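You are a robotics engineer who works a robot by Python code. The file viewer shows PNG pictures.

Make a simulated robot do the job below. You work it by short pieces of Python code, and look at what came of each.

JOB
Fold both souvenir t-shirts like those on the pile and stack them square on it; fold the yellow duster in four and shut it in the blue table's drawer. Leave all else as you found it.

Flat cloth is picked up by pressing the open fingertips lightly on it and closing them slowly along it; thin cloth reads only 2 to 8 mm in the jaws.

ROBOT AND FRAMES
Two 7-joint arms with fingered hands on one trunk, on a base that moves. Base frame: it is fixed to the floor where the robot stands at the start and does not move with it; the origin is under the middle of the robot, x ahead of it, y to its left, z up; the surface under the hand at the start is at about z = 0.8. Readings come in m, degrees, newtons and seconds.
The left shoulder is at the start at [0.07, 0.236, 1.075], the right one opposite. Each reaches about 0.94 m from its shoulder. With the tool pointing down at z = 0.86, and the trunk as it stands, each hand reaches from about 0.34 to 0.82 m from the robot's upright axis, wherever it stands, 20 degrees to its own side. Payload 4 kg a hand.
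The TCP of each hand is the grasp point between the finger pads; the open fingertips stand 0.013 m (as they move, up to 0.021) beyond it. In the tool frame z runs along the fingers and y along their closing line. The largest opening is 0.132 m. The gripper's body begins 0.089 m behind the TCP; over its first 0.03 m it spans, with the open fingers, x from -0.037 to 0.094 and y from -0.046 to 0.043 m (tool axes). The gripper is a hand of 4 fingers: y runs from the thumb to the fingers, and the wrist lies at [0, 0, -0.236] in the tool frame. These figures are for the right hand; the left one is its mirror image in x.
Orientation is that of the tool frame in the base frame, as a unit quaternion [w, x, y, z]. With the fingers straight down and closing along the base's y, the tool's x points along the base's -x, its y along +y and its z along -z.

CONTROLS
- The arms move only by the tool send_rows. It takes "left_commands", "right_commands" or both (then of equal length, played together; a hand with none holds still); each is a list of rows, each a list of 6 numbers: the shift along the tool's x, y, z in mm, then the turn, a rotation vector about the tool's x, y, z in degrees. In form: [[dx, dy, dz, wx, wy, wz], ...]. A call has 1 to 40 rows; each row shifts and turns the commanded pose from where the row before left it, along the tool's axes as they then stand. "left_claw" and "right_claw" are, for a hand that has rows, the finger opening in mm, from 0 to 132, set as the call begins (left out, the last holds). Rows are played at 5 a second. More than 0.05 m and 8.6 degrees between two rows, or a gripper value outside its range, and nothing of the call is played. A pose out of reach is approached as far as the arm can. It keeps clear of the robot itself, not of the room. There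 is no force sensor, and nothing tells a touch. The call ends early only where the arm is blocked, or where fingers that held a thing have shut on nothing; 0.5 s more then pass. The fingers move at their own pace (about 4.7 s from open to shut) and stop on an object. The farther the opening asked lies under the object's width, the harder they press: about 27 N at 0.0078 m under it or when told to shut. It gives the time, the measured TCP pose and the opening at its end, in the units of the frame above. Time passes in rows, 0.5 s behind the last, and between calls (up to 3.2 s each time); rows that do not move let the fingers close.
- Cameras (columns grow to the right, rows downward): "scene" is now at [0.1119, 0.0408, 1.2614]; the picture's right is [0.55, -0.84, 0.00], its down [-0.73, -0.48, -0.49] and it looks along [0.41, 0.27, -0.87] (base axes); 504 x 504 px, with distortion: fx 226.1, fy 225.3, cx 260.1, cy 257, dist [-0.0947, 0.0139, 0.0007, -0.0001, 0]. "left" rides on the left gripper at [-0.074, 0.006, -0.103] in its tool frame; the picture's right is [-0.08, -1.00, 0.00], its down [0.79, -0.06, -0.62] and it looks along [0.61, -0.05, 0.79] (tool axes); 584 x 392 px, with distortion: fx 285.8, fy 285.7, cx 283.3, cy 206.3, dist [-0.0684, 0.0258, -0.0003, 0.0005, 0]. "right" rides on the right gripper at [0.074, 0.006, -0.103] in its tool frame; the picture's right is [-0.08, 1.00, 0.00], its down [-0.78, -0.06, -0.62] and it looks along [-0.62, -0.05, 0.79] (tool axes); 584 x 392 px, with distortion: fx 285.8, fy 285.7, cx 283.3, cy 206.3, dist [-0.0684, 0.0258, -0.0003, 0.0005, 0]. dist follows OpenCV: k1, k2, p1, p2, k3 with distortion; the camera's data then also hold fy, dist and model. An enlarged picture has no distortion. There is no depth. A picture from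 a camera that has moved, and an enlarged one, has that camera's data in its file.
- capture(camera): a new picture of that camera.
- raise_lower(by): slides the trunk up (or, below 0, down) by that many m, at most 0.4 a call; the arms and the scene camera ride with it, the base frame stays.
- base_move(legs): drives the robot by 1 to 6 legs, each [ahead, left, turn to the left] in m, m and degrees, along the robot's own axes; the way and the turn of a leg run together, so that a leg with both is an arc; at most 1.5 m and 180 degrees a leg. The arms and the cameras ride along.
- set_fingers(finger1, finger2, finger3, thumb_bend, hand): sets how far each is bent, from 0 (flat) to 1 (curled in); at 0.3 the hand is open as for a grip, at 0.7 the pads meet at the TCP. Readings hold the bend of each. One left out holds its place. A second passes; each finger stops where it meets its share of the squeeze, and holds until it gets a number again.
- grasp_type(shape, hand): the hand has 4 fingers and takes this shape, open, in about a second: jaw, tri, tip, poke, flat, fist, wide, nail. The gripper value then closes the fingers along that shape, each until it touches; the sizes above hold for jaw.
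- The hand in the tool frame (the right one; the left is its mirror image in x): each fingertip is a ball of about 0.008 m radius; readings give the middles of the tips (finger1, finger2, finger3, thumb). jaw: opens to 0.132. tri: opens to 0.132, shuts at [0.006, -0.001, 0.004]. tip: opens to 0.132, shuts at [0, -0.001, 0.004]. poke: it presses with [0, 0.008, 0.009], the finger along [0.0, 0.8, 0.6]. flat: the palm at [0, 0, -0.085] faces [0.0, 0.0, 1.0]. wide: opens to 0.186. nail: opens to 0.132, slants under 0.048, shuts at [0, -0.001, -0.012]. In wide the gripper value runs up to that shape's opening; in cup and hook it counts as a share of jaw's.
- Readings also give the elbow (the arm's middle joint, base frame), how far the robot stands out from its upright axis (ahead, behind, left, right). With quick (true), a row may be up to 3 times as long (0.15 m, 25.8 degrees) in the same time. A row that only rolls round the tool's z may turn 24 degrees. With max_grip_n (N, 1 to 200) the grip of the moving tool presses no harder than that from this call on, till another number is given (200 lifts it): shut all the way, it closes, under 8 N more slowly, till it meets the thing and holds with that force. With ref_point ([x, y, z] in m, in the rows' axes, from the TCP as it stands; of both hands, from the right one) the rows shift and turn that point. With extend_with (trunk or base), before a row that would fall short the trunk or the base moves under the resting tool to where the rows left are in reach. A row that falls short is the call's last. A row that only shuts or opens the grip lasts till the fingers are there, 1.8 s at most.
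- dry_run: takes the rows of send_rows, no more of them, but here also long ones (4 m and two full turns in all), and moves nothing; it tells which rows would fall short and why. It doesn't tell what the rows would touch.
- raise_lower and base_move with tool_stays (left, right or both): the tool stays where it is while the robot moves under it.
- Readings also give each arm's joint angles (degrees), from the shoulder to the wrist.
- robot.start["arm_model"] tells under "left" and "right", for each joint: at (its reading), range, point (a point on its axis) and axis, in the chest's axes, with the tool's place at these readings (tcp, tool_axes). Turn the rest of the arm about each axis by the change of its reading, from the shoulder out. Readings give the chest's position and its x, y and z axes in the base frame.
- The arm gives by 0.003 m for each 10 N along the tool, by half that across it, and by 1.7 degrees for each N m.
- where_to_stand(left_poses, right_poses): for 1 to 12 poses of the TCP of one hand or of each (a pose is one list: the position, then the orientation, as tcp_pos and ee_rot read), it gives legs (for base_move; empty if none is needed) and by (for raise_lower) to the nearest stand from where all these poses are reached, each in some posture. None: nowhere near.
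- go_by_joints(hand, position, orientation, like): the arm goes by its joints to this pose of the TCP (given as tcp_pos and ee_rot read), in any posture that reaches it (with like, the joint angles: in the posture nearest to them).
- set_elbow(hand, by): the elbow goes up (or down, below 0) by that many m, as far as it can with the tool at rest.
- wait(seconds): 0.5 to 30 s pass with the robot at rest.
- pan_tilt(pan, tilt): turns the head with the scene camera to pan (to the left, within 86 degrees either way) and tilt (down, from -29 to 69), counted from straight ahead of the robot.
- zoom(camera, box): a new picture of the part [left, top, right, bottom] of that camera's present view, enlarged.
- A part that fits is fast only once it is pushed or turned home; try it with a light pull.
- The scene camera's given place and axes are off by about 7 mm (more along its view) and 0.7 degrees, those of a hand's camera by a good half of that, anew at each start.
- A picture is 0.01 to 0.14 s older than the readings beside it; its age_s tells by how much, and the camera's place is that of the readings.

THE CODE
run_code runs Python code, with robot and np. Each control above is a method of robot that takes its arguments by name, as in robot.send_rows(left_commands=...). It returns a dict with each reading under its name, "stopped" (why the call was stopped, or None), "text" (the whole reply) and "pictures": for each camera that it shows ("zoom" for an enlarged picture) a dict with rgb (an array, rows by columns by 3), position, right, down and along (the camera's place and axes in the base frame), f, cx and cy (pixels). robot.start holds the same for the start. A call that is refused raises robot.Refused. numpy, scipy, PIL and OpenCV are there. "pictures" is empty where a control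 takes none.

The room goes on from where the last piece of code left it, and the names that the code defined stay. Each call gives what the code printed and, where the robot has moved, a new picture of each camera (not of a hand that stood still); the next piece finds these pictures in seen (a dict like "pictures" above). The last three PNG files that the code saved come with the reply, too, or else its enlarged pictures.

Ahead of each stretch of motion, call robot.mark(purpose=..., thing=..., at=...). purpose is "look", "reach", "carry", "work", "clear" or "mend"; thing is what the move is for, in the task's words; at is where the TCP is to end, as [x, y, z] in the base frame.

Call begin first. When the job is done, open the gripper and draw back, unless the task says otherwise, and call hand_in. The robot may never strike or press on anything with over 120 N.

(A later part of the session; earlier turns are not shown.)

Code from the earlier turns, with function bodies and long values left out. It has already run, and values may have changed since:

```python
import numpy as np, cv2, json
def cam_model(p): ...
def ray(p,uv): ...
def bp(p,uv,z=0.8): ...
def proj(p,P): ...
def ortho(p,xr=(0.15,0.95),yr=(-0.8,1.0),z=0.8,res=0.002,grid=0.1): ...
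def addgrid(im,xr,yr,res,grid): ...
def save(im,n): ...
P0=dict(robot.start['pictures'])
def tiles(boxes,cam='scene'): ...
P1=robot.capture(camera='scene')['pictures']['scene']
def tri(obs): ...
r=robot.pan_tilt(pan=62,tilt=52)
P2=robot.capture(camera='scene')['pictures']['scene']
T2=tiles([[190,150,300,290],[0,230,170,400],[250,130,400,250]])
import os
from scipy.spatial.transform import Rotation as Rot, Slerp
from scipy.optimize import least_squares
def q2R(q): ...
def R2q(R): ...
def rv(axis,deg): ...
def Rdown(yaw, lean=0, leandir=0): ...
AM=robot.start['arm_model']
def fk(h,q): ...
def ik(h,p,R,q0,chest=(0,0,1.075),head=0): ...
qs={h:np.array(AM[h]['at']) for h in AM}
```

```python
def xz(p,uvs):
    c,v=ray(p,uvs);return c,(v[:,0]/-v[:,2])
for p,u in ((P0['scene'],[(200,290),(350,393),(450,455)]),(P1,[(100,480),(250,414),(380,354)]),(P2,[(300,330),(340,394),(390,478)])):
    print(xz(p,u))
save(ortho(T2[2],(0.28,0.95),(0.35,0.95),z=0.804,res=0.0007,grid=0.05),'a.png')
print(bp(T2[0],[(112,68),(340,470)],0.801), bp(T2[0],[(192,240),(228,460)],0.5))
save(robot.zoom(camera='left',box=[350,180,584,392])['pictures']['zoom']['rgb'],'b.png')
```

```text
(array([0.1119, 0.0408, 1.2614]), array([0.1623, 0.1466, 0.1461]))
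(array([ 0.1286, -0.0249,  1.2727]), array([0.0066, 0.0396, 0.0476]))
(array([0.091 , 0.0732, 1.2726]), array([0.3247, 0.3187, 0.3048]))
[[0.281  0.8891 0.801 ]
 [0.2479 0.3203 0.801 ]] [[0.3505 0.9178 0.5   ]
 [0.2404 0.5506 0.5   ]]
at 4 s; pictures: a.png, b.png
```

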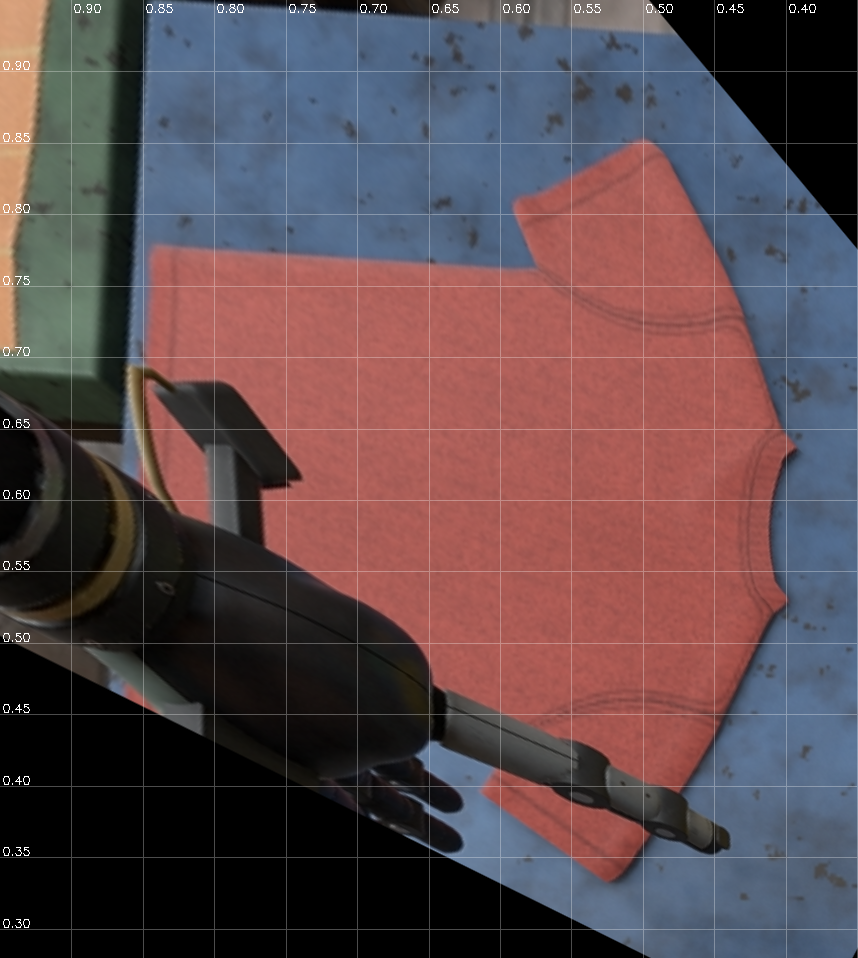

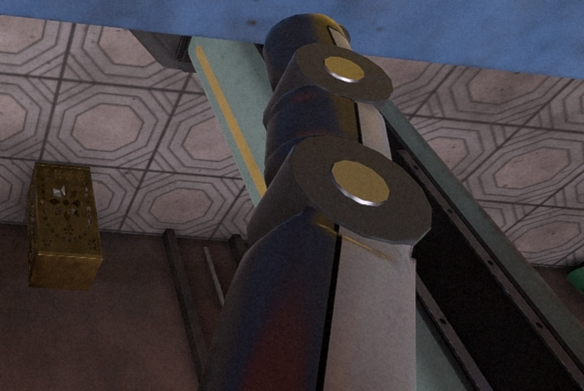

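```python
H=('left','right')
last=r
def meas(r,h): return np.array(r[h+'_tcp_pos'],float),q2R(r[h+'_ee_rot'])
cmd={h:meas(r,h) for h in H}
def sync(r,hs=H):
    global last
    last=r
    for h in hs: cmd[h]=meas(r,h)
def rows_of(start,poses):
    p,R=start;out=[]
    for p2,R2 in poses:
        out.append([float(v) for v in np.r_[R.T@(np.array(p2)-p)*1000,np.degrees(Rot.from_matrix(R.T@R2).as_rotvec())]]);p,R=np.array(p2,float),R2
    return out
def ease(n,k=0.6):
    t=np.arange(1,n+1)/n;return (1-k)*t+k*(3*t*t-2*t**3)
def slerp(R1,R2,t): return R1@Rot.from_rotvec(Rot.from_matrix(R1.T@R2).as_rotvec()*t).as_matrix()
def line(a,b,n,k=0.6,arc=0):
    return [(np.array(a[0])*(1-t)+np.array(b[0])*t+np.array([0,0,arc*np.sin(np.pi*t)]),slerp(a[1],b[1],t)) for t in ease(n,k)]
def show(r):
    print('t',r['t'],'stopped',r['stopped'],'base',r['robot x, y, heading'],'chest',r['chest position'])
    for h in H:
        p,R=meas(r,h)
        print(h,'tcp',p,'err mm',((p-cmd[h][0])*1000).round(1),'deg',np.degrees(Rot.from_matrix(R@cmd[h][1].T).as_rotvec()).round(1),'open',r[h+'_opening'],'bend',r[h+'_bend'],'q',r[h+'_joint angles'])
        print('   tips z',(tips(r,h)[:,2]).round(4),'tool',np.array(r[h+'_fingertips'])[[1,3]].ravel())
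def tips(r,h):
    p,R=meas(r,h);return p+np.array(r[h+'_fingertips'])@R.T
def play(L=None,Rr=None,lc=None,rc=None,dry=False,quiet=False,**kw):
    global last
    a={}
    if L: a['left_commands']=rows_of(cmd['left'],L)
    if Rr: a['right_commands']=rows_of(cmd['right'],Rr)
    if dry:
        d=robot.dry_run(**a);print(d['text']);return d
    if lc is not None: a['left_claw']=lc
    if rc is not None: a['right_claw']=rc
    r=robot.send_rows(**a,**kw);last=r
    if L: cmd['left']=(np.array(L[-1][0],float),L[-1][1])
    if Rr: cmd['right']=(np.array(Rr[-1][0],float),Rr[-1][1])
    if r['stopped']: print('STOPPED',r['text'])
    if not quiet: show(r)
    return r
L=line(cmd['left'],((0.46,0.22,0.90),Rdown(180)),16);Rr=line(cmd['right'],((0.39,-0.09,0.90),Rdown(180)),16)
d=play(L,Rr,dry=True);print(d.keys())
print(robot.where_to_stand(left_poses=[[0.47,0.845,0.815]+R2q(Rdown(177)),[0.58,0.84,0.815]+R2q(Rdown(177)),[0.76,0.83,0.815]+R2q(Rdown(177))],right_poses=[[0.37,0.535,0.815]+R2q(Rdown(177)),[0.63,0.52,0.815]+R2q(Rdown(177)),[0.80,0.51,0.815]+R2q(Rdown(177))])['text'])
```

```text
every row is in reach
left fingertips at the last pose, as now bent (base frame): [[0.385, 0.242, 0.896], [0.385, 0.219, 0.896], [0.385, 0.196, 0.895], [0.535, 0.219, 0.897]]
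right fingertips at the last pose, as now bent (base frame): [[0.315, -0.114, 0.895], [0.315, -0.091, 0.895], [0.315, -0.068, 0.895], [0.464, -0.091, 0.897]]
dict_keys(['stopped', 'text', 'every row is in reach', 'left fingertips at the last pose, as now bent (base frame)', 'right fingertips at the last pose, as now bent (base frame)', 'pictures'])
legs: [[0.225, 0.45, 0.0], [0.0, 0.0, 15.0]]
by: 0.2
at 4 s; pictures: scene
```

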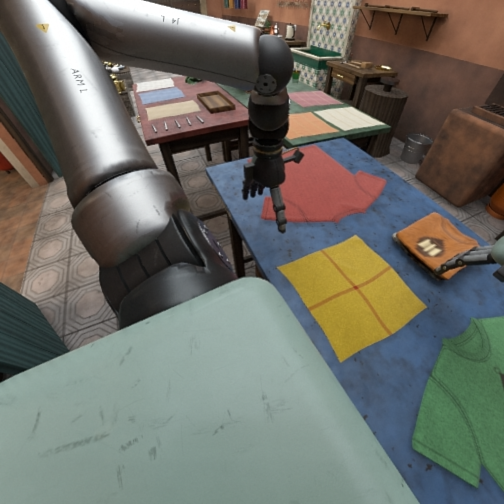

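```python
robot.mark(purpose='reach',thing='the near sleeve and hem of the red t-shirt',at=[0.38,0.53,0.92])
r=robot.raise_lower(by=0.15);sync(r)
L=line(cmd['left'],((0.42,0.29,0.92),Rdown(180)),16);Rr=line(cmd['right'],((0.34,-0.03,0.92),Rdown(180)),16)
d=play(L,Rr,dry=True)
r=play(L,Rr,32,32)
```

```text
every row is in reach
left fingertips at the last pose, as now bent (base frame): [[0.345, 0.312, 0.917], [0.345, 0.289, 0.916], [0.345, 0.266, 0.916], [0.495, 0.289, 0.918]]
right fingertips at the last pose, as now bent (base frame): [[0.265, -0.054, 0.916], [0.265, -0.031, 0.916], [0.265, -0.008, 0.916], [0.414, -0.031, 0.917]]
t 10.3 stopped None base [-0.001, -0.0004, -0.1] chest [0.0036, 0.0014, 1.2253]
left tcp [0.4193 0.2893 0.9217] err mm [-0.7 -0.7  1.7] deg [ 0.   0.2 -0.3] open 0.0305 bend [0.6, 0.6, 0.6, 0.61] q [-41.8, 135.9, 27.7, 128.5, -51.8, 11.5, -20.5]
   tips z [0.9163 0.9172 0.9167 0.9176] tool [ 0.0002  0.024   0.0046 -0.0001 -0.0264  0.004 ]
right tcp [ 0.3385 -0.0306  0.9207] err mm [-1.5 -0.6  0.7] deg [ 0.2 -0.1 -0.2] open 0.0314 bend [0.6, 0.6, 0.6, 0.6] q [125.1, 7.7, -121.6, 131.8, -48.4, 10.2, 28.3]
   tips z [0.9152 0.915  0.9152 0.9178] tool [ 0.0008  0.0238  0.0057 -0.0001 -0.0252  0.0029]
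at 10 s; pictures: scene, right, left
```

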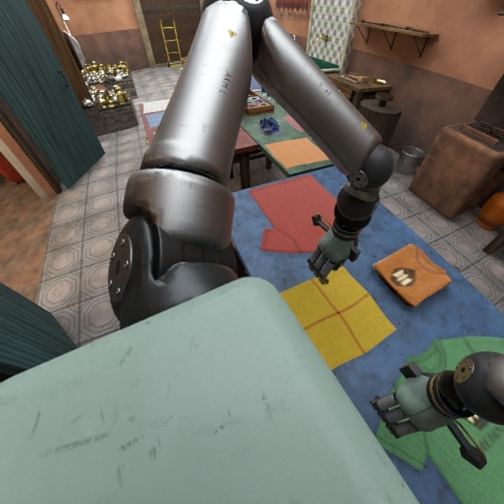

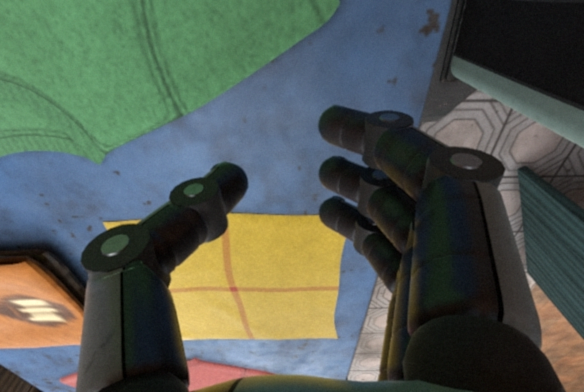

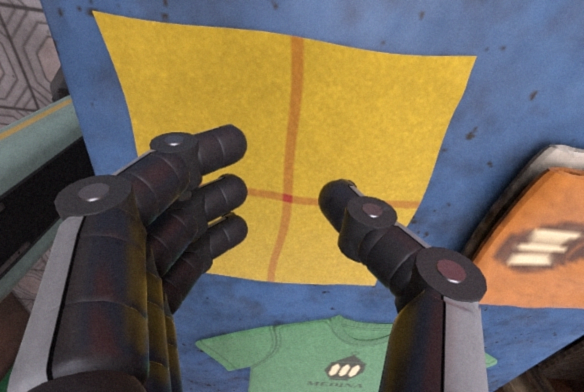

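```python
PA=dict(seen)
L=line(cmd['left'],((0.42,0.29,0.815),Rdown(180)),3)+line(((0.42,0.29,0.815),Rdown(180)),((0.70,0.28,0.815),Rdown(180)),10,k=0)
Rr=line(cmd['right'],((0.30,-0.03,0.815),Rdown(180)),3)+line(((0.30,-0.03,0.815),Rdown(180)),((0.72,-0.05,0.815),Rdown(180)),10,k=0)
d=play(L,None,dry=True);d=play(None,Rr,dry=True)
q,e,a=ik('left',(0.42,0.29,0.90),Rdown(180),[100,35,-120,110,-68,10,-5],(0,0,1.225));print(q,e,a,fk('left',q)[2][3])
print('table z',tri([(PA['left'],(93,11)),(P0['left'],(426,170))]),tri([(PA['right'],(102,163)),(P0['right'],(229,38))]),tri([(PA['left'],(477,56)),(PA['scene'],(351,269))]))
```

```text
left hand would fall short: row 8, 9, 10, 11, 12, 13 (row 8: joint 1, 2 at its end (1 is at the shoulder); short by 0.027 m and 0.0 degrees; another posture of the arm reaches the last pose; with extend_with the robot looks for a place from which the rows are in reach)
left fingertips at the last pose, as now bent (base frame): [[0.676, 0.303, 0.813], [0.676, 0.28, 0.813], [0.676, 0.257, 0.813], [0.726, 0.28, 0.814]]
right hand would fall short: row 13 (row 13: joint 3 at its end (1 is at the shoulder); short by 0.022 m and 0.0 degrees; another posture of the arm reaches the last pose; with extend_with the robot looks for a place from which the rows are in reach)
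right fingertips at the last pose, as now bent (base frame): [[0.695, -0.074, 0.811], [0.695, -0.051, 0.811], [0.695, -0.028, 0.811], [0.744, -0.051, 0.814]]
[ 114.4537   57.2494 -123.6994  124.5481  -72.2146    3.7587  -25.9964] 0.0007743602134089535 9.336453494898681e-05 [0.2652 0.5112 0.073 ]
table z (array([0.2859, 0.3453, 0.8002]), [0.0014088093918090822, 0.0014088093918090804]) (array([0.507 , 0.0096, 0.7988]), [0.003279091117683224, 0.0032790911176833097]) (array([0.5989, 0.3292, 0.7451]), [0.006491742060742267, 0.006491742060742235])
at 10 s; pictures: scene
```

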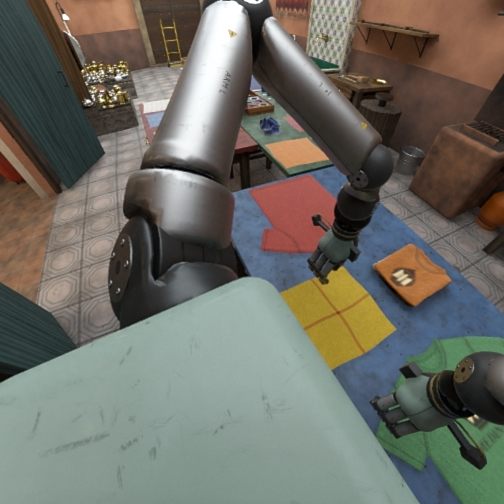

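```python
r=robot.go_by_joints(hand='left',position=[0.43,0.30,0.93],orientation=R2q(Rdown(180)),like=[105,50,-120,120,-72,0,-20]);sync(r,['left']);show(r)
r=robot.base_move(legs=[[0.03,0.55,0.0]]);sync(r);show(r)
r=robot.pan_tilt(pan=5,tilt=60);last=r
```

```text
t 16.6 stopped None base [-0.001, -0.0004, -0.1] chest [0.0037, 0.0017, 1.2257]
left tcp [0.4309 0.3004 0.9303] err mm [0. 0. 0.] deg [0. 0. 0.] open 0.0305 bend [0.6, 0.6, 0.6, 0.61] q [114.0, 60.0, -115.9, 124.3, -79.1, 6.8, -27.4]
   tips z [0.9247 0.9257 0.9253 0.9263] tool [ 0.0002  0.024   0.0046 -0.0001 -0.0264  0.004 ]
right tcp [ 0.3386 -0.0305  0.9207] err mm [-1.4 -0.5  0.7] deg [ 0.2 -0.1 -0.2] open 0.0314 bend [0.6, 0.6, 0.6, 0.6] q [125.1, 7.7, -121.6, 131.8, -48.5, 10.1, 28.3]
   tips z [0.9152 0.915  0.9152 0.9178] tool [ 0.0008  0.0238  0.0057 -0.0001 -0.0252  0.0029]
t 20.3 stopped None base [0.0312, 0.5495, -0.4] chest [0.0353, 0.5516, 1.2255]
left tcp [0.4629 0.8485 0.93  ] err mm [0. 0. 0.] deg [0. 0. 0.] open 0.0305 bend [0.6, 0.6, 0.6, 0.61] q [114.0, 60.0, -115.9, 124.3, -79.1, 6.8, -27.4]
   tips z [0.9244 0.9254 0.925  0.926 ] tool [ 0.0002  0.024   0.0046 -0.0001 -0.0264  0.004 ]
right tcp [0.3703 0.5182 0.9209] err mm [0. 0. 0.] deg [0. 0. 0.] open 0.0314 bend [0.6, 0.6, 0.6, 0.6] q [125.1, 7.7, -121.6, 131.8, -48.5, 10.2, 28.3]
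   tips z [0.9154 0.9152 0.9154 0.918 ] tool [ 0.0008  0.0238  0.0057 -0.0001 -0.0252  0.0029]
at 22 s; pictures: scene, right, left
```

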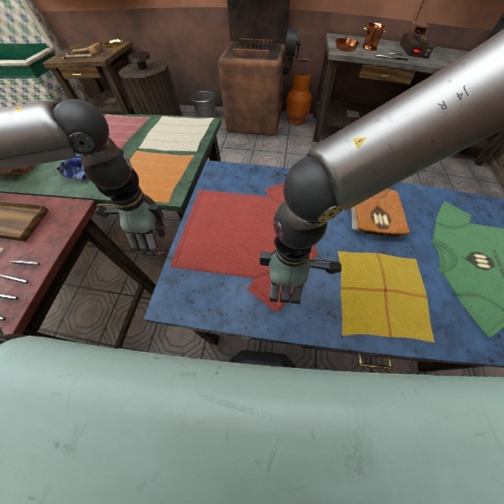

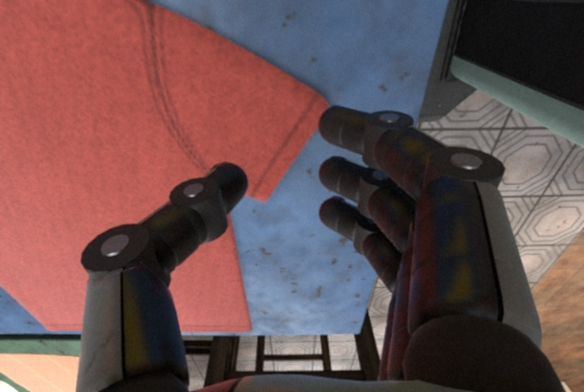

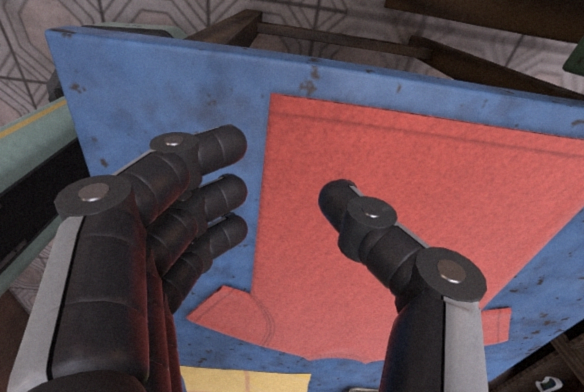

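```python
PB=dict(seen)
print('hem near',tri([(PB['left'],(271,94)),(PB['right'],(252,330)),(PB['scene'],(172.5,267))]))
print('sleeve low',tri([(PB['left'],(187,316)),(PB['left'],(187,316)),(PB['scene'],(280,311))]))
print('sleeve low2',tri([(PB['left'],(223,285)),(PB['right'],(266,203)),(PB['scene'],(248,289.5))]))
print('table corner',tri([(PB['left'],(46,30)),(PB['right'],(359,334)),(PB['scene'],(145.5,319))]))
print('leg foot',bp(PB['scene'],[(214,344),(219,336),(207,342)],0.0), bp(PB['left'],[(263,13),(247,47),(420,38)],0.2))
z=robot.zoom(camera='scene',box=[135,160,345,370])['pictures']['zoom']
save(z['rgb'],'b.png')
xr,yr=(0.26,0.90),(0.36,0.94)
save(np.hstack([ortho(p,xr,yr,z=0.802,res=0.0012,grid=0.05) for p in (z,PB['left'],PB['right'])]),'a.png')
```

```text
hem near (array([0.4493, 0.8535, 0.801 ]), [0.003731249579005699, 0.002772161245122269, 0.0031754478552449097])
sleeve low (array([0.3406, 0.5153, 0.7986]), [0.001105882702351255, 0.001105882702351255, 0.002211765404702425])
sleeve low2 (array([0.3972, 0.6097, 0.804 ]), [0.006315303570273735, 0.0018356138686931483, 0.004621719954712527])
table corner (array([0.2827, 0.8877, 0.7971]), [0.003456931157122574, 0.0032281102885575023, 0.0016054878955932474])
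leg foot [[0.3383 0.8472 0.    ]
 [0.3877 0.8249 0.    ]
 [0.3456 0.8914 0.    ]] [[0.4124 0.8693 0.2   ]
 [0.3736 0.7901 0.2   ]
 [0.8193 0.8497 0.2   ]]
at 22 s; pictures: b.png, a.png
```

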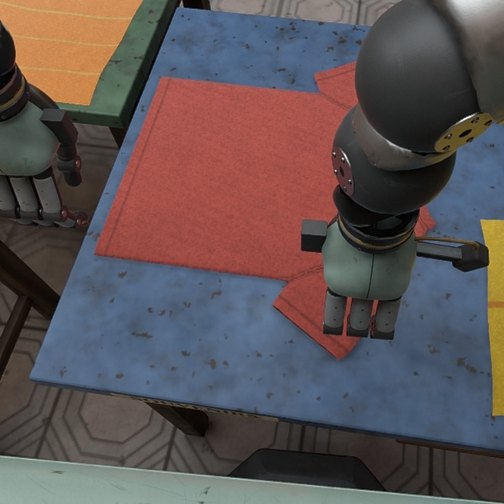

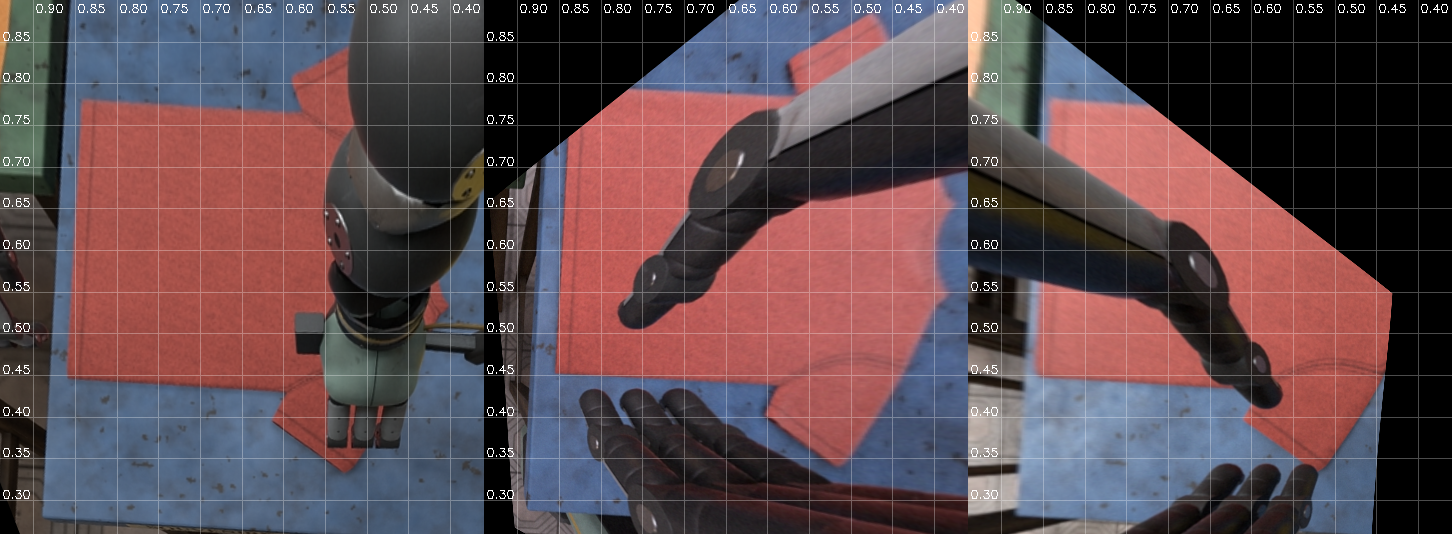

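```python
class Fr:
    def __init__(s,o,ang): 
        s.o=np.array(o,float);s.a=ang;c,n=np.cos(np.radians(ang)),np.sin(np.radians(ang));s.u=np.array([c,n]);s.v=np.array([-n,c])
    def w(s,u,v,z): return np.r_[s.o+u*s.u+v*s.v,z]
    def uv(s,p): d=np.atleast_2d(p)[:,:2]-s.o;return np.c_[d@s.u,d@s.v]
FR=Fr((0.588,0.398),-3.2)
Rf=Rdown(180-3.2)
gL=(-0.160+0.024,0.420);gR=(-0.244+0.024,0.117)
robot.mark(purpose='reach',thing='the near sleeve and hem of the red t-shirt',at=list(FR.w(*gR,0.814)))
r=play(line(cmd['left'],(FR.w(*gL,0.820),Rf),7,k=0.9),line(cmd['right'],(FR.w(*gR,0.820),Rf),7,k=0.9))
```

```text
t 23.8 stopped None base [0.0312, 0.5495, -0.4] chest [0.0356, 0.551, 1.2256]
left tcp [0.4757 0.824  0.82  ] err mm [ 0.  -0.9  0. ] deg [-0.2 -0.2 -0. ] open 0.0305 bend [0.6, 0.6, 0.6, 0.61] q [101.9, 51.7, -123.7, 116.8, -64.7, -4.3, -31.0]
   tips z [0.8144 0.8153 0.8149 0.8161] tool [ 0.0002  0.024   0.0046 -0.0001 -0.0264  0.004 ]
right tcp [0.3749 0.5266 0.8201] err mm [ 0.  -0.5  0.1] deg [-0.1  0.1  0.1] open 0.0314 bend [0.6, 0.6, 0.6, 0.6] q [111.2, 0.5, -130.1, 123.5, -45.8, -1.9, 27.4]
   tips z [0.8148 0.8144 0.8145 0.8172] tool [ 0.0008  0.0238  0.0057 -0.0001 -0.0252  0.0029]
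at 24 s; pictures: scene, right, left
```

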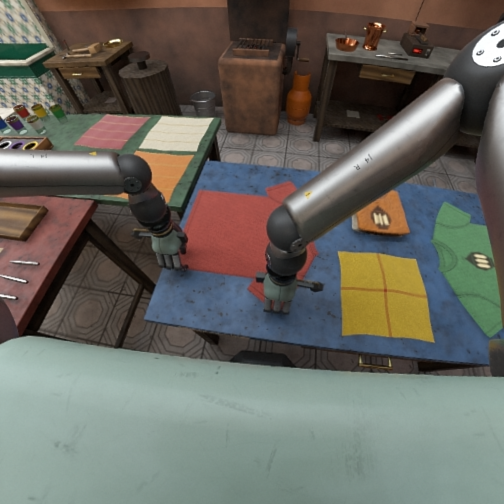

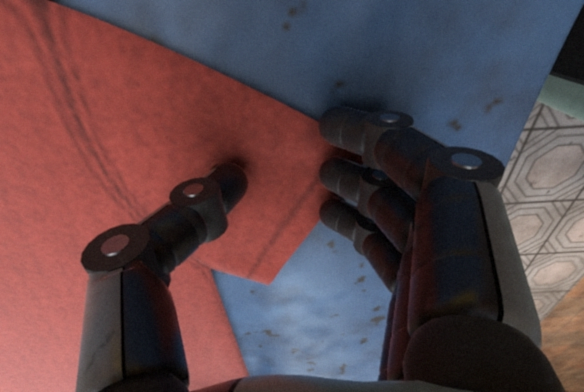

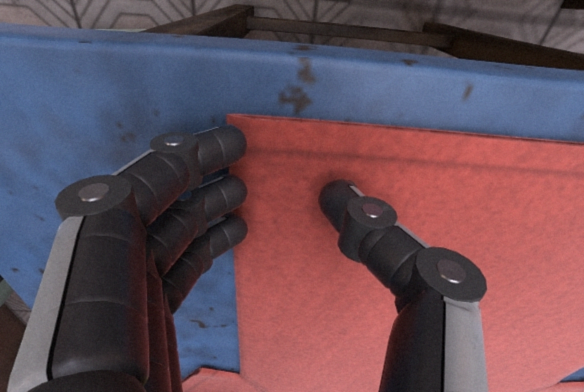

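```python
PC=dict(seen)
def zoom(cam,box): return robot.zoom(camera=cam,box=box)['pictures']['zoom']
zl=zoom('left',[170,90,410,251]);zr=zoom('right',[170,90,410,251])
save(zl['rgb'],'a.png');save(zr['rgb'],'b.png')
print('L hem',tri([(PB['left'],(271,94)),(PC['left'],(227,114.5))]))
print('L spot',tri([(PB['left'],(313,87.5)),(PC['left'],(294,99))]))
print('R cuff',tri([(PB['right'],(266,203)),(PC['right'],(271,284))]))
for h in H: print(h,proj(PC[h],tips(last,h)).round(0))
```

```text
L hem (array([0.453 , 0.8576, 0.8116]), [0.0007140674516596756, 0.0007140674516595331])
L spot (array([0.4777, 0.8782, 0.8589]), [0.0015278722419486178, 0.0015278722419485434])
R cuff (array([0.3949, 0.6099, 0.8049]), [0.0004811086010439548, 0.0004811086010438221])
left [[228. 142.]
 [231. 189.]
 [233. 224.]
 [340. 196.]]
right [[338. 139.]
 [335. 184.]
 [332. 222.]
 [229. 195.]]
at 24 s; pictures: a.png, b.png
```

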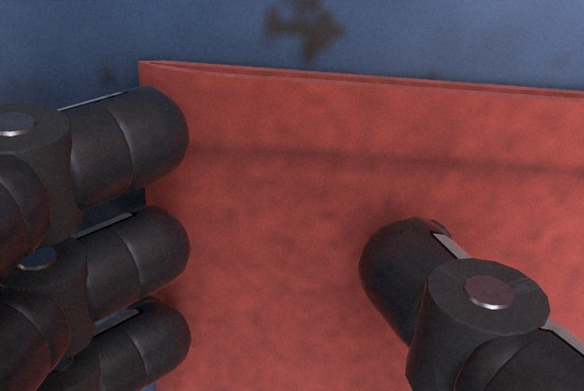

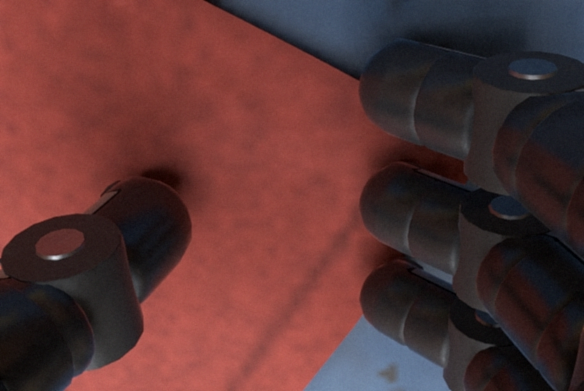

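```python
gL=(-0.156+0.024,0.421)
r=play(line(cmd['left'],(FR.w(*gL,0.8135),Rf),2),line(cmd['right'],(FR.w(*gR,0.8135),Rf),2))
zl=zoom('left',[170,90,410,251]);zr=zoom('right',[170,90,410,251])
save(np.hstack([zl['rgb'],zr['rgb']]),'a.png')
```

```text
t 24.7 stopped None base [0.0312, 0.5495, -0.4] chest [0.0342, 0.5503, 1.2266]
left tcp [0.4791 0.8245 0.8161] err mm [-0.6 -1.2  2.6] deg [-0.2 -0.3  0.1] open 0.0308 bend [0.6, 0.6, 0.6, 0.61] q [101.1, 51.3, -123.8, 115.5, -64.0, -4.5, -31.8]
   tips z [0.8104 0.8114 0.8109 0.8136] tool [ 0.0002  0.024   0.0046  0.0002 -0.0242  0.0026]
right tcp [0.3745 0.5267 0.818 ] err mm [-0.4 -0.4  4.5] deg [0.2 0.1 0.2] open 0.0328 bend [0.6, 0.6, 0.61, 0.6] q [109.5, 1.6, -129.2, 123.0, -47.3, -2.5, 26.2]
   tips z [0.8125 0.8134 0.8136 0.8151] tool [-0.0003  0.0237  0.0046 -0.0001 -0.0252  0.0029]
at 25 s; pictures: scene, left, a.png
```

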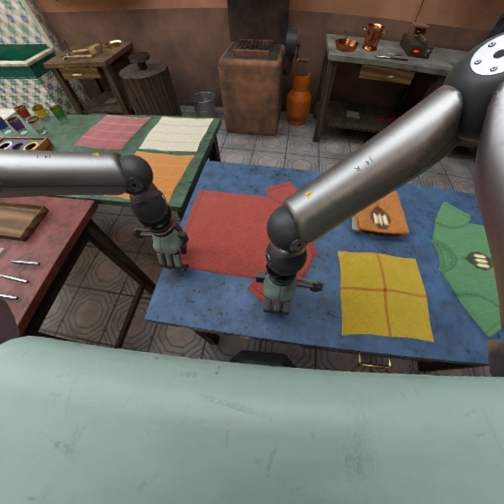

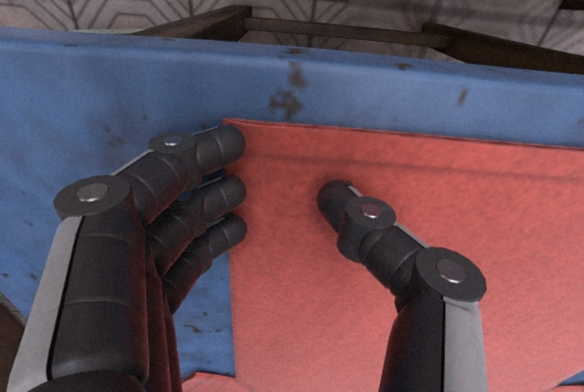

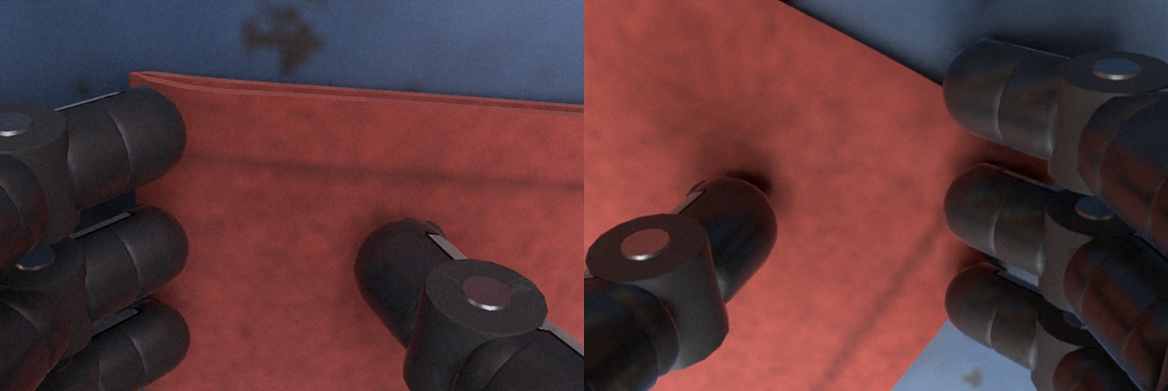

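```python
robot.mark(purpose='work',thing='pinch the near side of the red t-shirt',at=list(FR.w(gR[0]+0.014,gR[1],0.817)))
Rp=Rdown(180-3.2,-1.5,-3.2)
L=[(FR.w(gL[0]+0.014*min(1,i/6),gL[1],0.8148),Rp) for i in range(1,10)]
Rr=[(FR.w(gR[0]+0.014*min(1,i/6),gR[1],0.8162),Rp) for i in range(1,10)]
r=play(L,Rr,0,0)
def handzoom(n='a.png',box=[150,80,430,268]):
    save(np.hstack([zoom('left',box)['rgb'],zoom('right',box)['rgb']]),n)
handzoom()
```

```text
t 27.3 stopped None base [0.0312, 0.5495, -0.4] chest [0.0354, 0.5503, 1.2263]
left tcp [0.4946 0.824  0.8178] err mm [ 0.9 -0.9  3. ] deg [ 0.  0. -0.] open 0.0 bend [0.78, 0.68, 0.77, 0.72] q [101.0, 48.9, -123.1, 111.2, -65.1, -0.8, -33.2]
   tips z [0.8196 0.8097 0.8181 0.8158] tool [-0.0008  0.0104  0.0084  0.0003 -0.0059  0.0018]
right tcp [0.3898 0.526  0.8192] err mm [ 0.9 -0.3  3. ] deg [ 0.  -0.1 -0.1] open 0.0 bend [0.79, 0.69, 0.77, 0.71] q [109.6, 2.8, -129.4, 120.2, -47.1, 0.8, 23.4]
   tips z [0.8205 0.8138 0.8191 0.8159] tool [-0.0002  0.0101  0.0056  0.     -0.0075  0.0031]
at 28 s; pictures: scene, right, left, a.png
```

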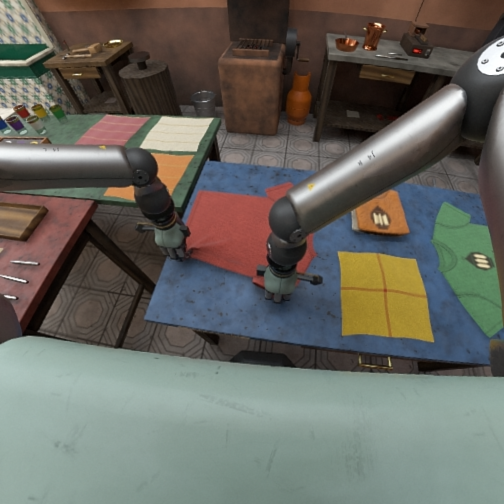

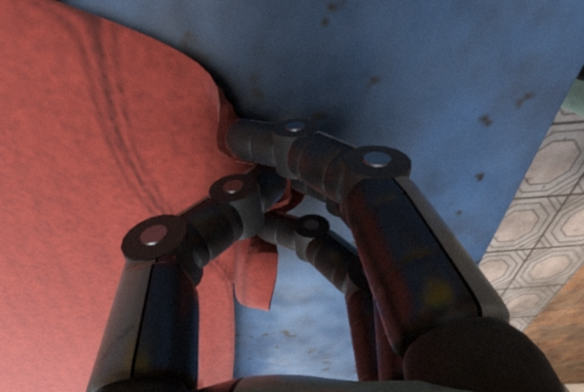

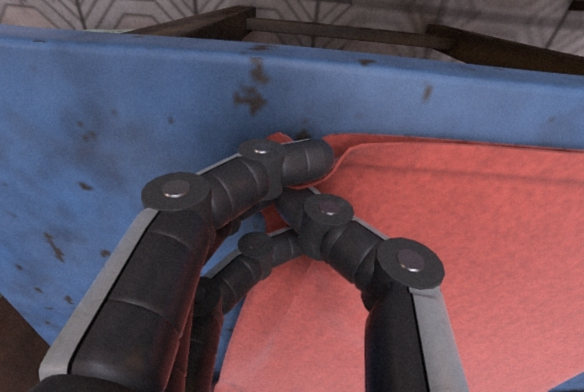

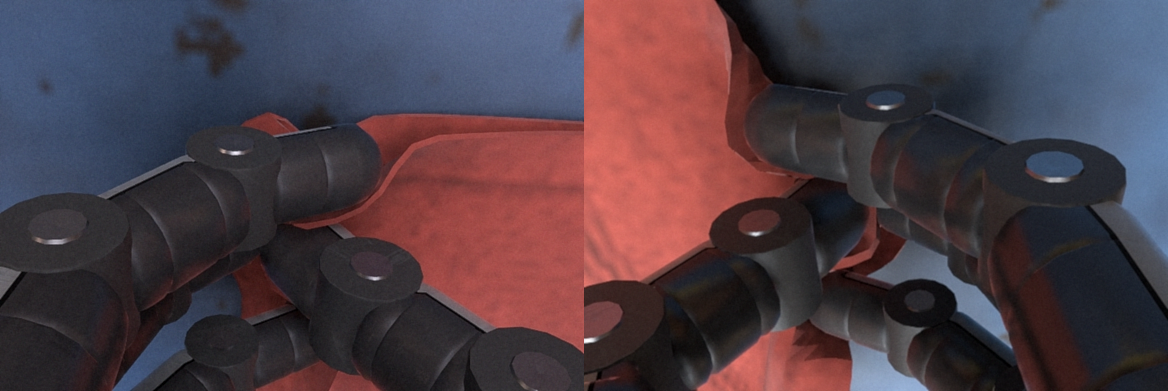

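```python
robot.mark(purpose='work',thing='fold the near side of the red t-shirt in',at=list(FR.w(0.02,gR[1],0.83)))
def arc(F,u0,u1,v0,v1,z0,z1,hgt,R0,R1,ths):
    out=[]
    for th in ths:
        s=(1-np.cos(np.radians(th)))/2; s=0.6*s+0.4*th/180
        out.append((F.w(u0+(u1-u0)*s,v0+(v1-v0)*s,z0+(z1-z0)*s+hgt*np.sin(np.radians(th))),slerp(R0,R1,max(0,(th-40)/140))))
    return out
R1=Rdown(180-3.2,-20,-3.2)
aL=lambda ths:arc(FR,-0.118,-0.058,gL[1],gL[1],0.817,0.826,0.035,Rp,R1,ths)
aR=lambda ths:arc(FR,-0.206,0.020,gR[1],gR[1],0.818,0.828,0.092,Rp,R1,ths)
ths=[8,20,33,46,60]
r=play(aL(ths),aR(ths))
handzoom()
```

```text
t 29.7 stopped None base [0.0312, 0.5495, -0.4] chest [0.0362, 0.5506, 1.2259]
left tcp [0.5105 0.8237 0.8506] err mm [-0.2 -0.3  0.7] deg [-0. -0.  0.] open 0.0 bend [0.79, 0.65, 0.78, 0.72] q [104.1, 46.9, -121.2, 107.7, -69.7, 6.2, -34.4]
   tips z [0.8513 0.8419 0.8501 0.8523] tool [-0.0004  0.0133  0.0097  0.0004  0.0028 -0.0015]
right tcp [0.4534 0.5218 0.8999] err mm [ 0.6 -0.9 -0.6] deg [-0.  -0.2  0. ] open 0.0 bend [0.79, 0.65, 0.77, 0.74] q [119.0, 8.0, -126.3, 113.6, -49.4, 18.4, 14.6]
   tips z [0.9013 0.8911 0.9007 0.9006] tool [-0.0003  0.0127  0.0097  0.0001 -0.0006 -0.0007]
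at 30 s; pictures: scene, right, left, a.png
```

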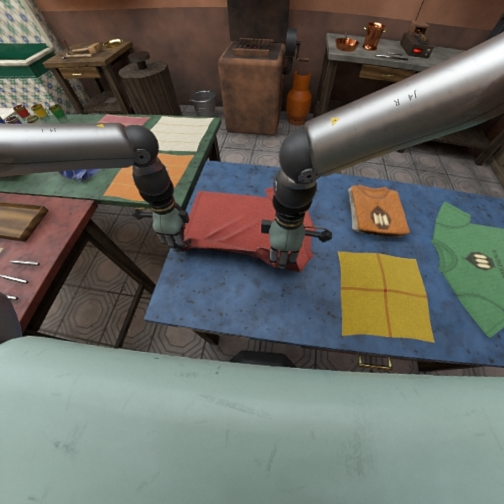

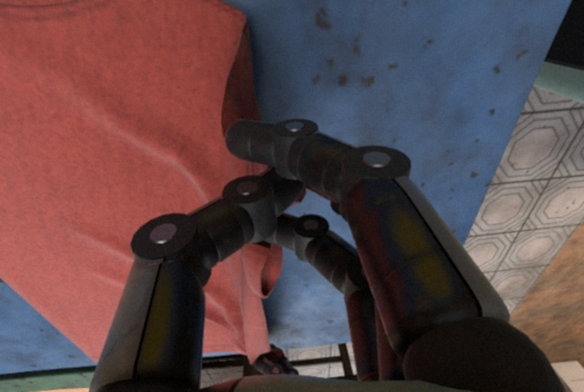

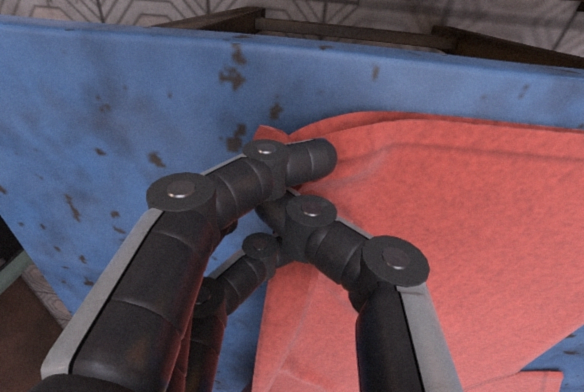

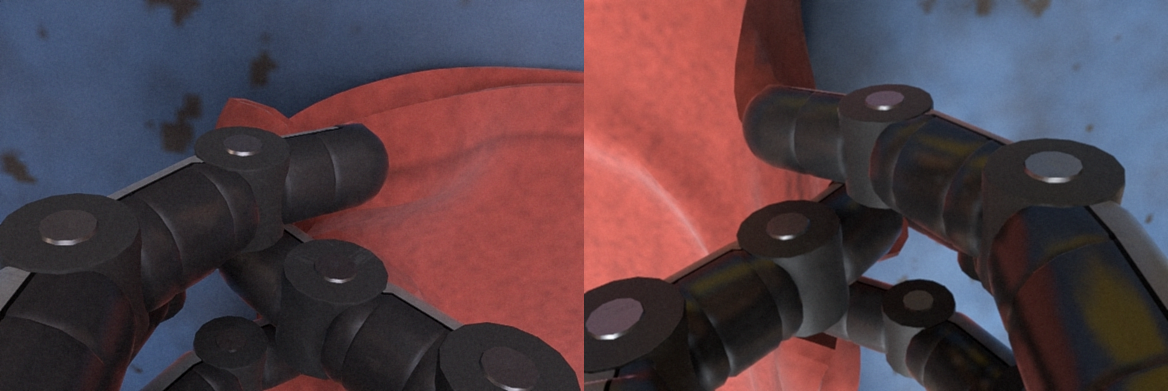

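```python
z=zoom('scene',[150,160,330,340]);save(z['rgb'],'b.png')
save(np.hstack([zoom('scene',[150,200,230,280])['rgb'],zoom('scene',[245,205,325,285])['rgb']]),'a.png')
for h in H: print(last[h+'_fingertips'])
```

```text
[[-0.0227, -0.0117, -0.0016], [-0.0004, 0.0133, 0.0097], [0.0234, -0.0101, -0.0002], [0.0004, 0.0028, -0.0015]]
[[0.0221, -0.0128, -0.0023], [-0.0003, 0.0127, 0.0097], [-0.0233, -0.0076, -0.0013], [0.0001, -0.0006, -0.0007]]
at 30 s; pictures: b.png, a.png
```

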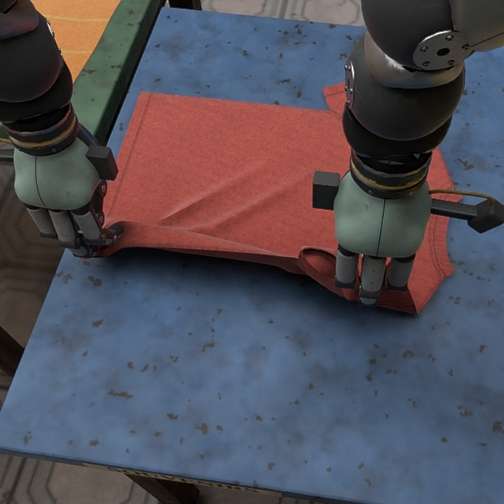

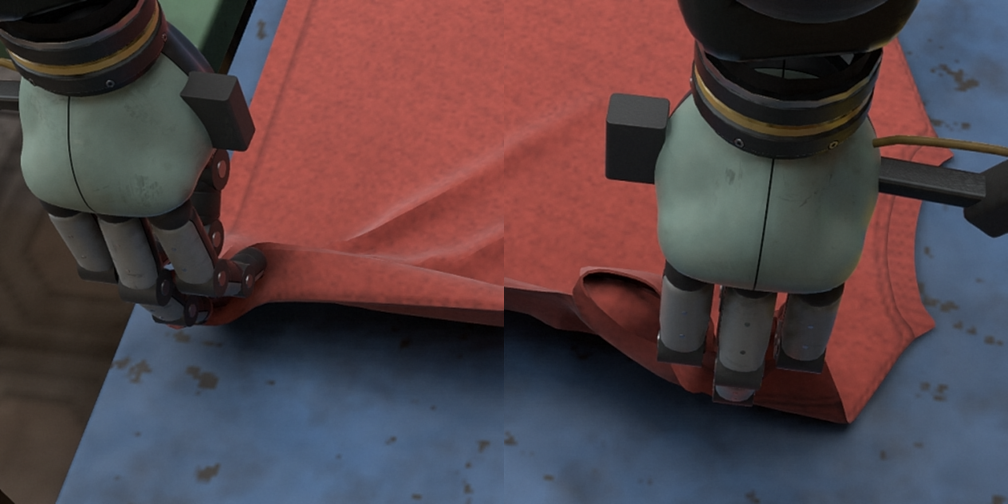

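```python
aL=lambda ths:arc(FR,-0.118,-0.045,gL[1],gL[1],0.817,0.828,0.035,Rp,R1,ths)
aR=lambda ths:arc(FR,-0.206,0.030,gR[1],gR[1],0.818,0.832,0.092,Rp,R1,ths)
ths=[72,86,100,114,128,142,155,166,174]
d=play(aL(ths),aR(ths),dry=True)
r=play(aL(ths),aR(ths))
def orthoF(p,F,ur,vr,z,res=0.001,grid=0.05,marks=()):
    us=np.arange(ur[1],ur[0],-res);vs=np.arange(vr[1],vr[0],-res);U,V=np.meshgrid(us,vs,indexing='ij')
    P=F.o+U.ravel()[:,None]*F.u+V.ravel()[:,None]*F.v
    uv=proj(p,np.c_[P,np.full(len(P),z)]).astype(np.float32).reshape(U.shape+(2,))
    im=cv2.remap(np.ascontiguousarray(p['rgb']),uv[...,0],uv[...,1],cv2.INTER_LINEAR)
    im=addgrid(im,ur,vr,res,grid)
    for m in marks:
        i=int(round((ur[1]-m)/res))
        for j in range(0,im.shape[1],12): cv2.line(im,(j,i),(j+4,i),(255,255,0),1)
    return im
z=zoom('scene',[150,160,330,340]);save(z['rgb'],'b.png')
save(orthoF(z,FR,(-0.2,0.3),(-0.05,0.52),0.808,0.0007,marks=(-0.089,0.089)),'a.png')
```

```text
every row is in reach
left fingertips at the last pose, as now bent (base frame): [[0.579, 0.843, 0.83], [0.55, 0.821, 0.827], [0.573, 0.797, 0.828], [0.563, 0.82, 0.834]]
right fingertips at the last pose, as now bent (base frame): [[0.632, 0.489, 0.839], [0.606, 0.513, 0.838], [0.63, 0.535, 0.84], [0.621, 0.513, 0.842]]
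t 32.1 stopped None base [0.0312, 0.5495, -0.4] chest [0.037, 0.5506, 1.2253]
left tcp [0.5652 0.82   0.8325] err mm [-0.3 -0.9  1. ] deg [-0.2 -0.4 -0.2] open 0.0 bend [0.79, 0.63, 0.79, 0.89] q [98.1, 28.1, -124.9, 73.7, -76.6, 27.5, -51.4]
   tips z [0.8301 0.8267 0.8303 0.8337] tool [ 0.0004  0.0154  0.0114 -0.0003  0.0037  0.    ]
right tcp [0.6221 0.5125 0.8403] err mm [ 1.1 -0.8 -1.1] deg [ 0.1 -0.2 -0.1] open 0.0 bend [0.79, 0.65, 0.78, 0.74] q [96.4, -11.2, -143.4, 43.7, -61.8, 58.7, -28.6]
   tips z [0.8383 0.8359 0.8382 0.8408] tool [-0.0001  0.0138  0.0094  0.0001 -0.0006 -0.0007]
at 32 s; pictures: scene, right, left, b.png, a.png
```

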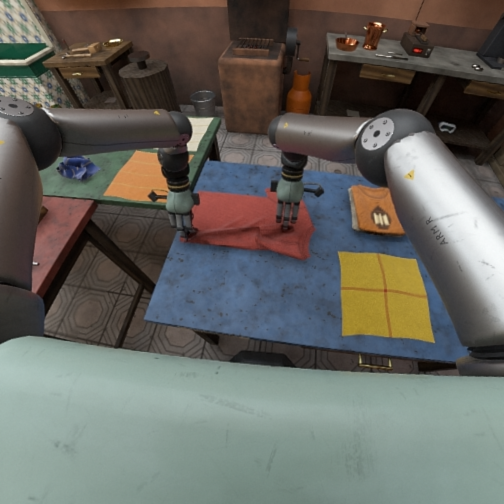

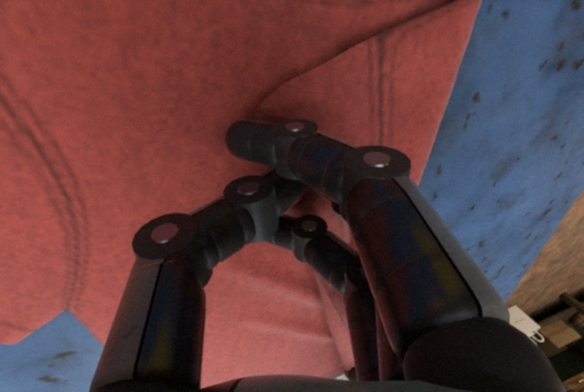

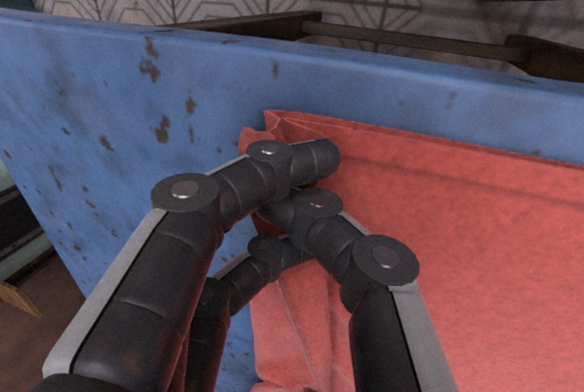

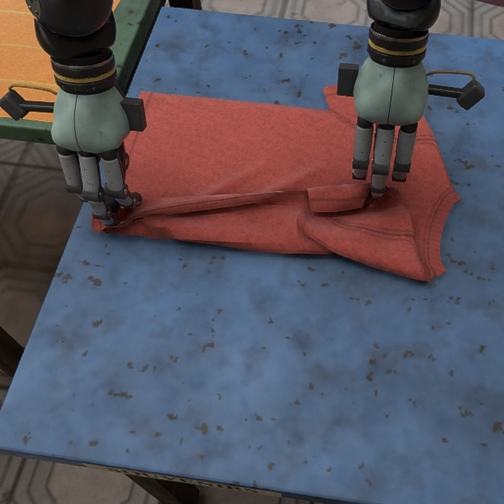

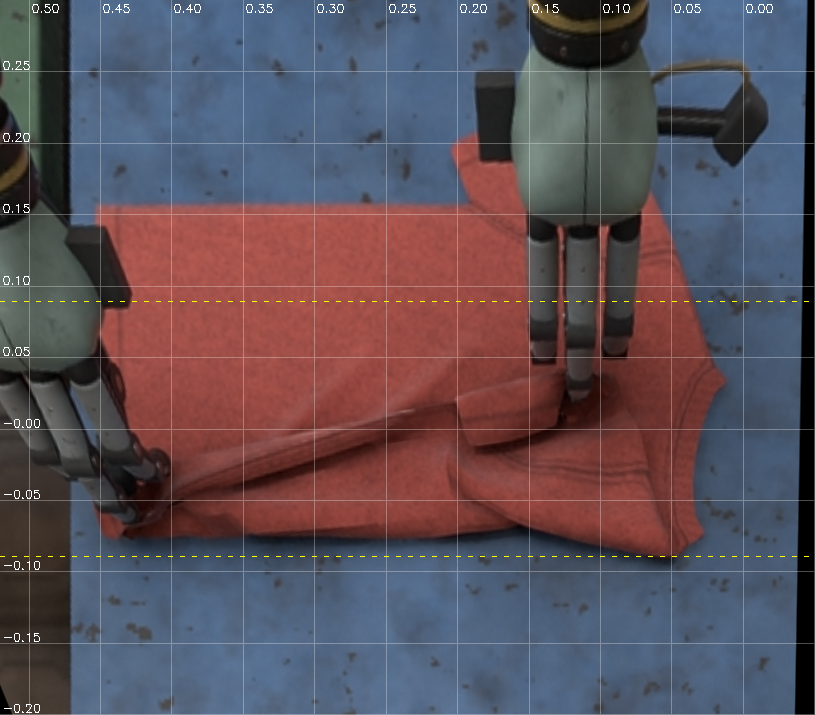

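```python
save(np.hstack([zoom('scene',[170,205,230,265])['rgb'],zoom('scene',[245,200,315,270])['rgb']]),'a.png')
save(np.hstack([zoom('left',[180,90,400,238])['rgb'],zoom('left',[170,230,400,385])['rgb']]),'b.png')
save(np.hstack([zoom('right',[180,90,400,238])['rgb'],zoom('right',[170,230,400,385])['rgb']]),'c.png')
```

```text
at 32 s; pictures: a.png, b.png, c.png
```

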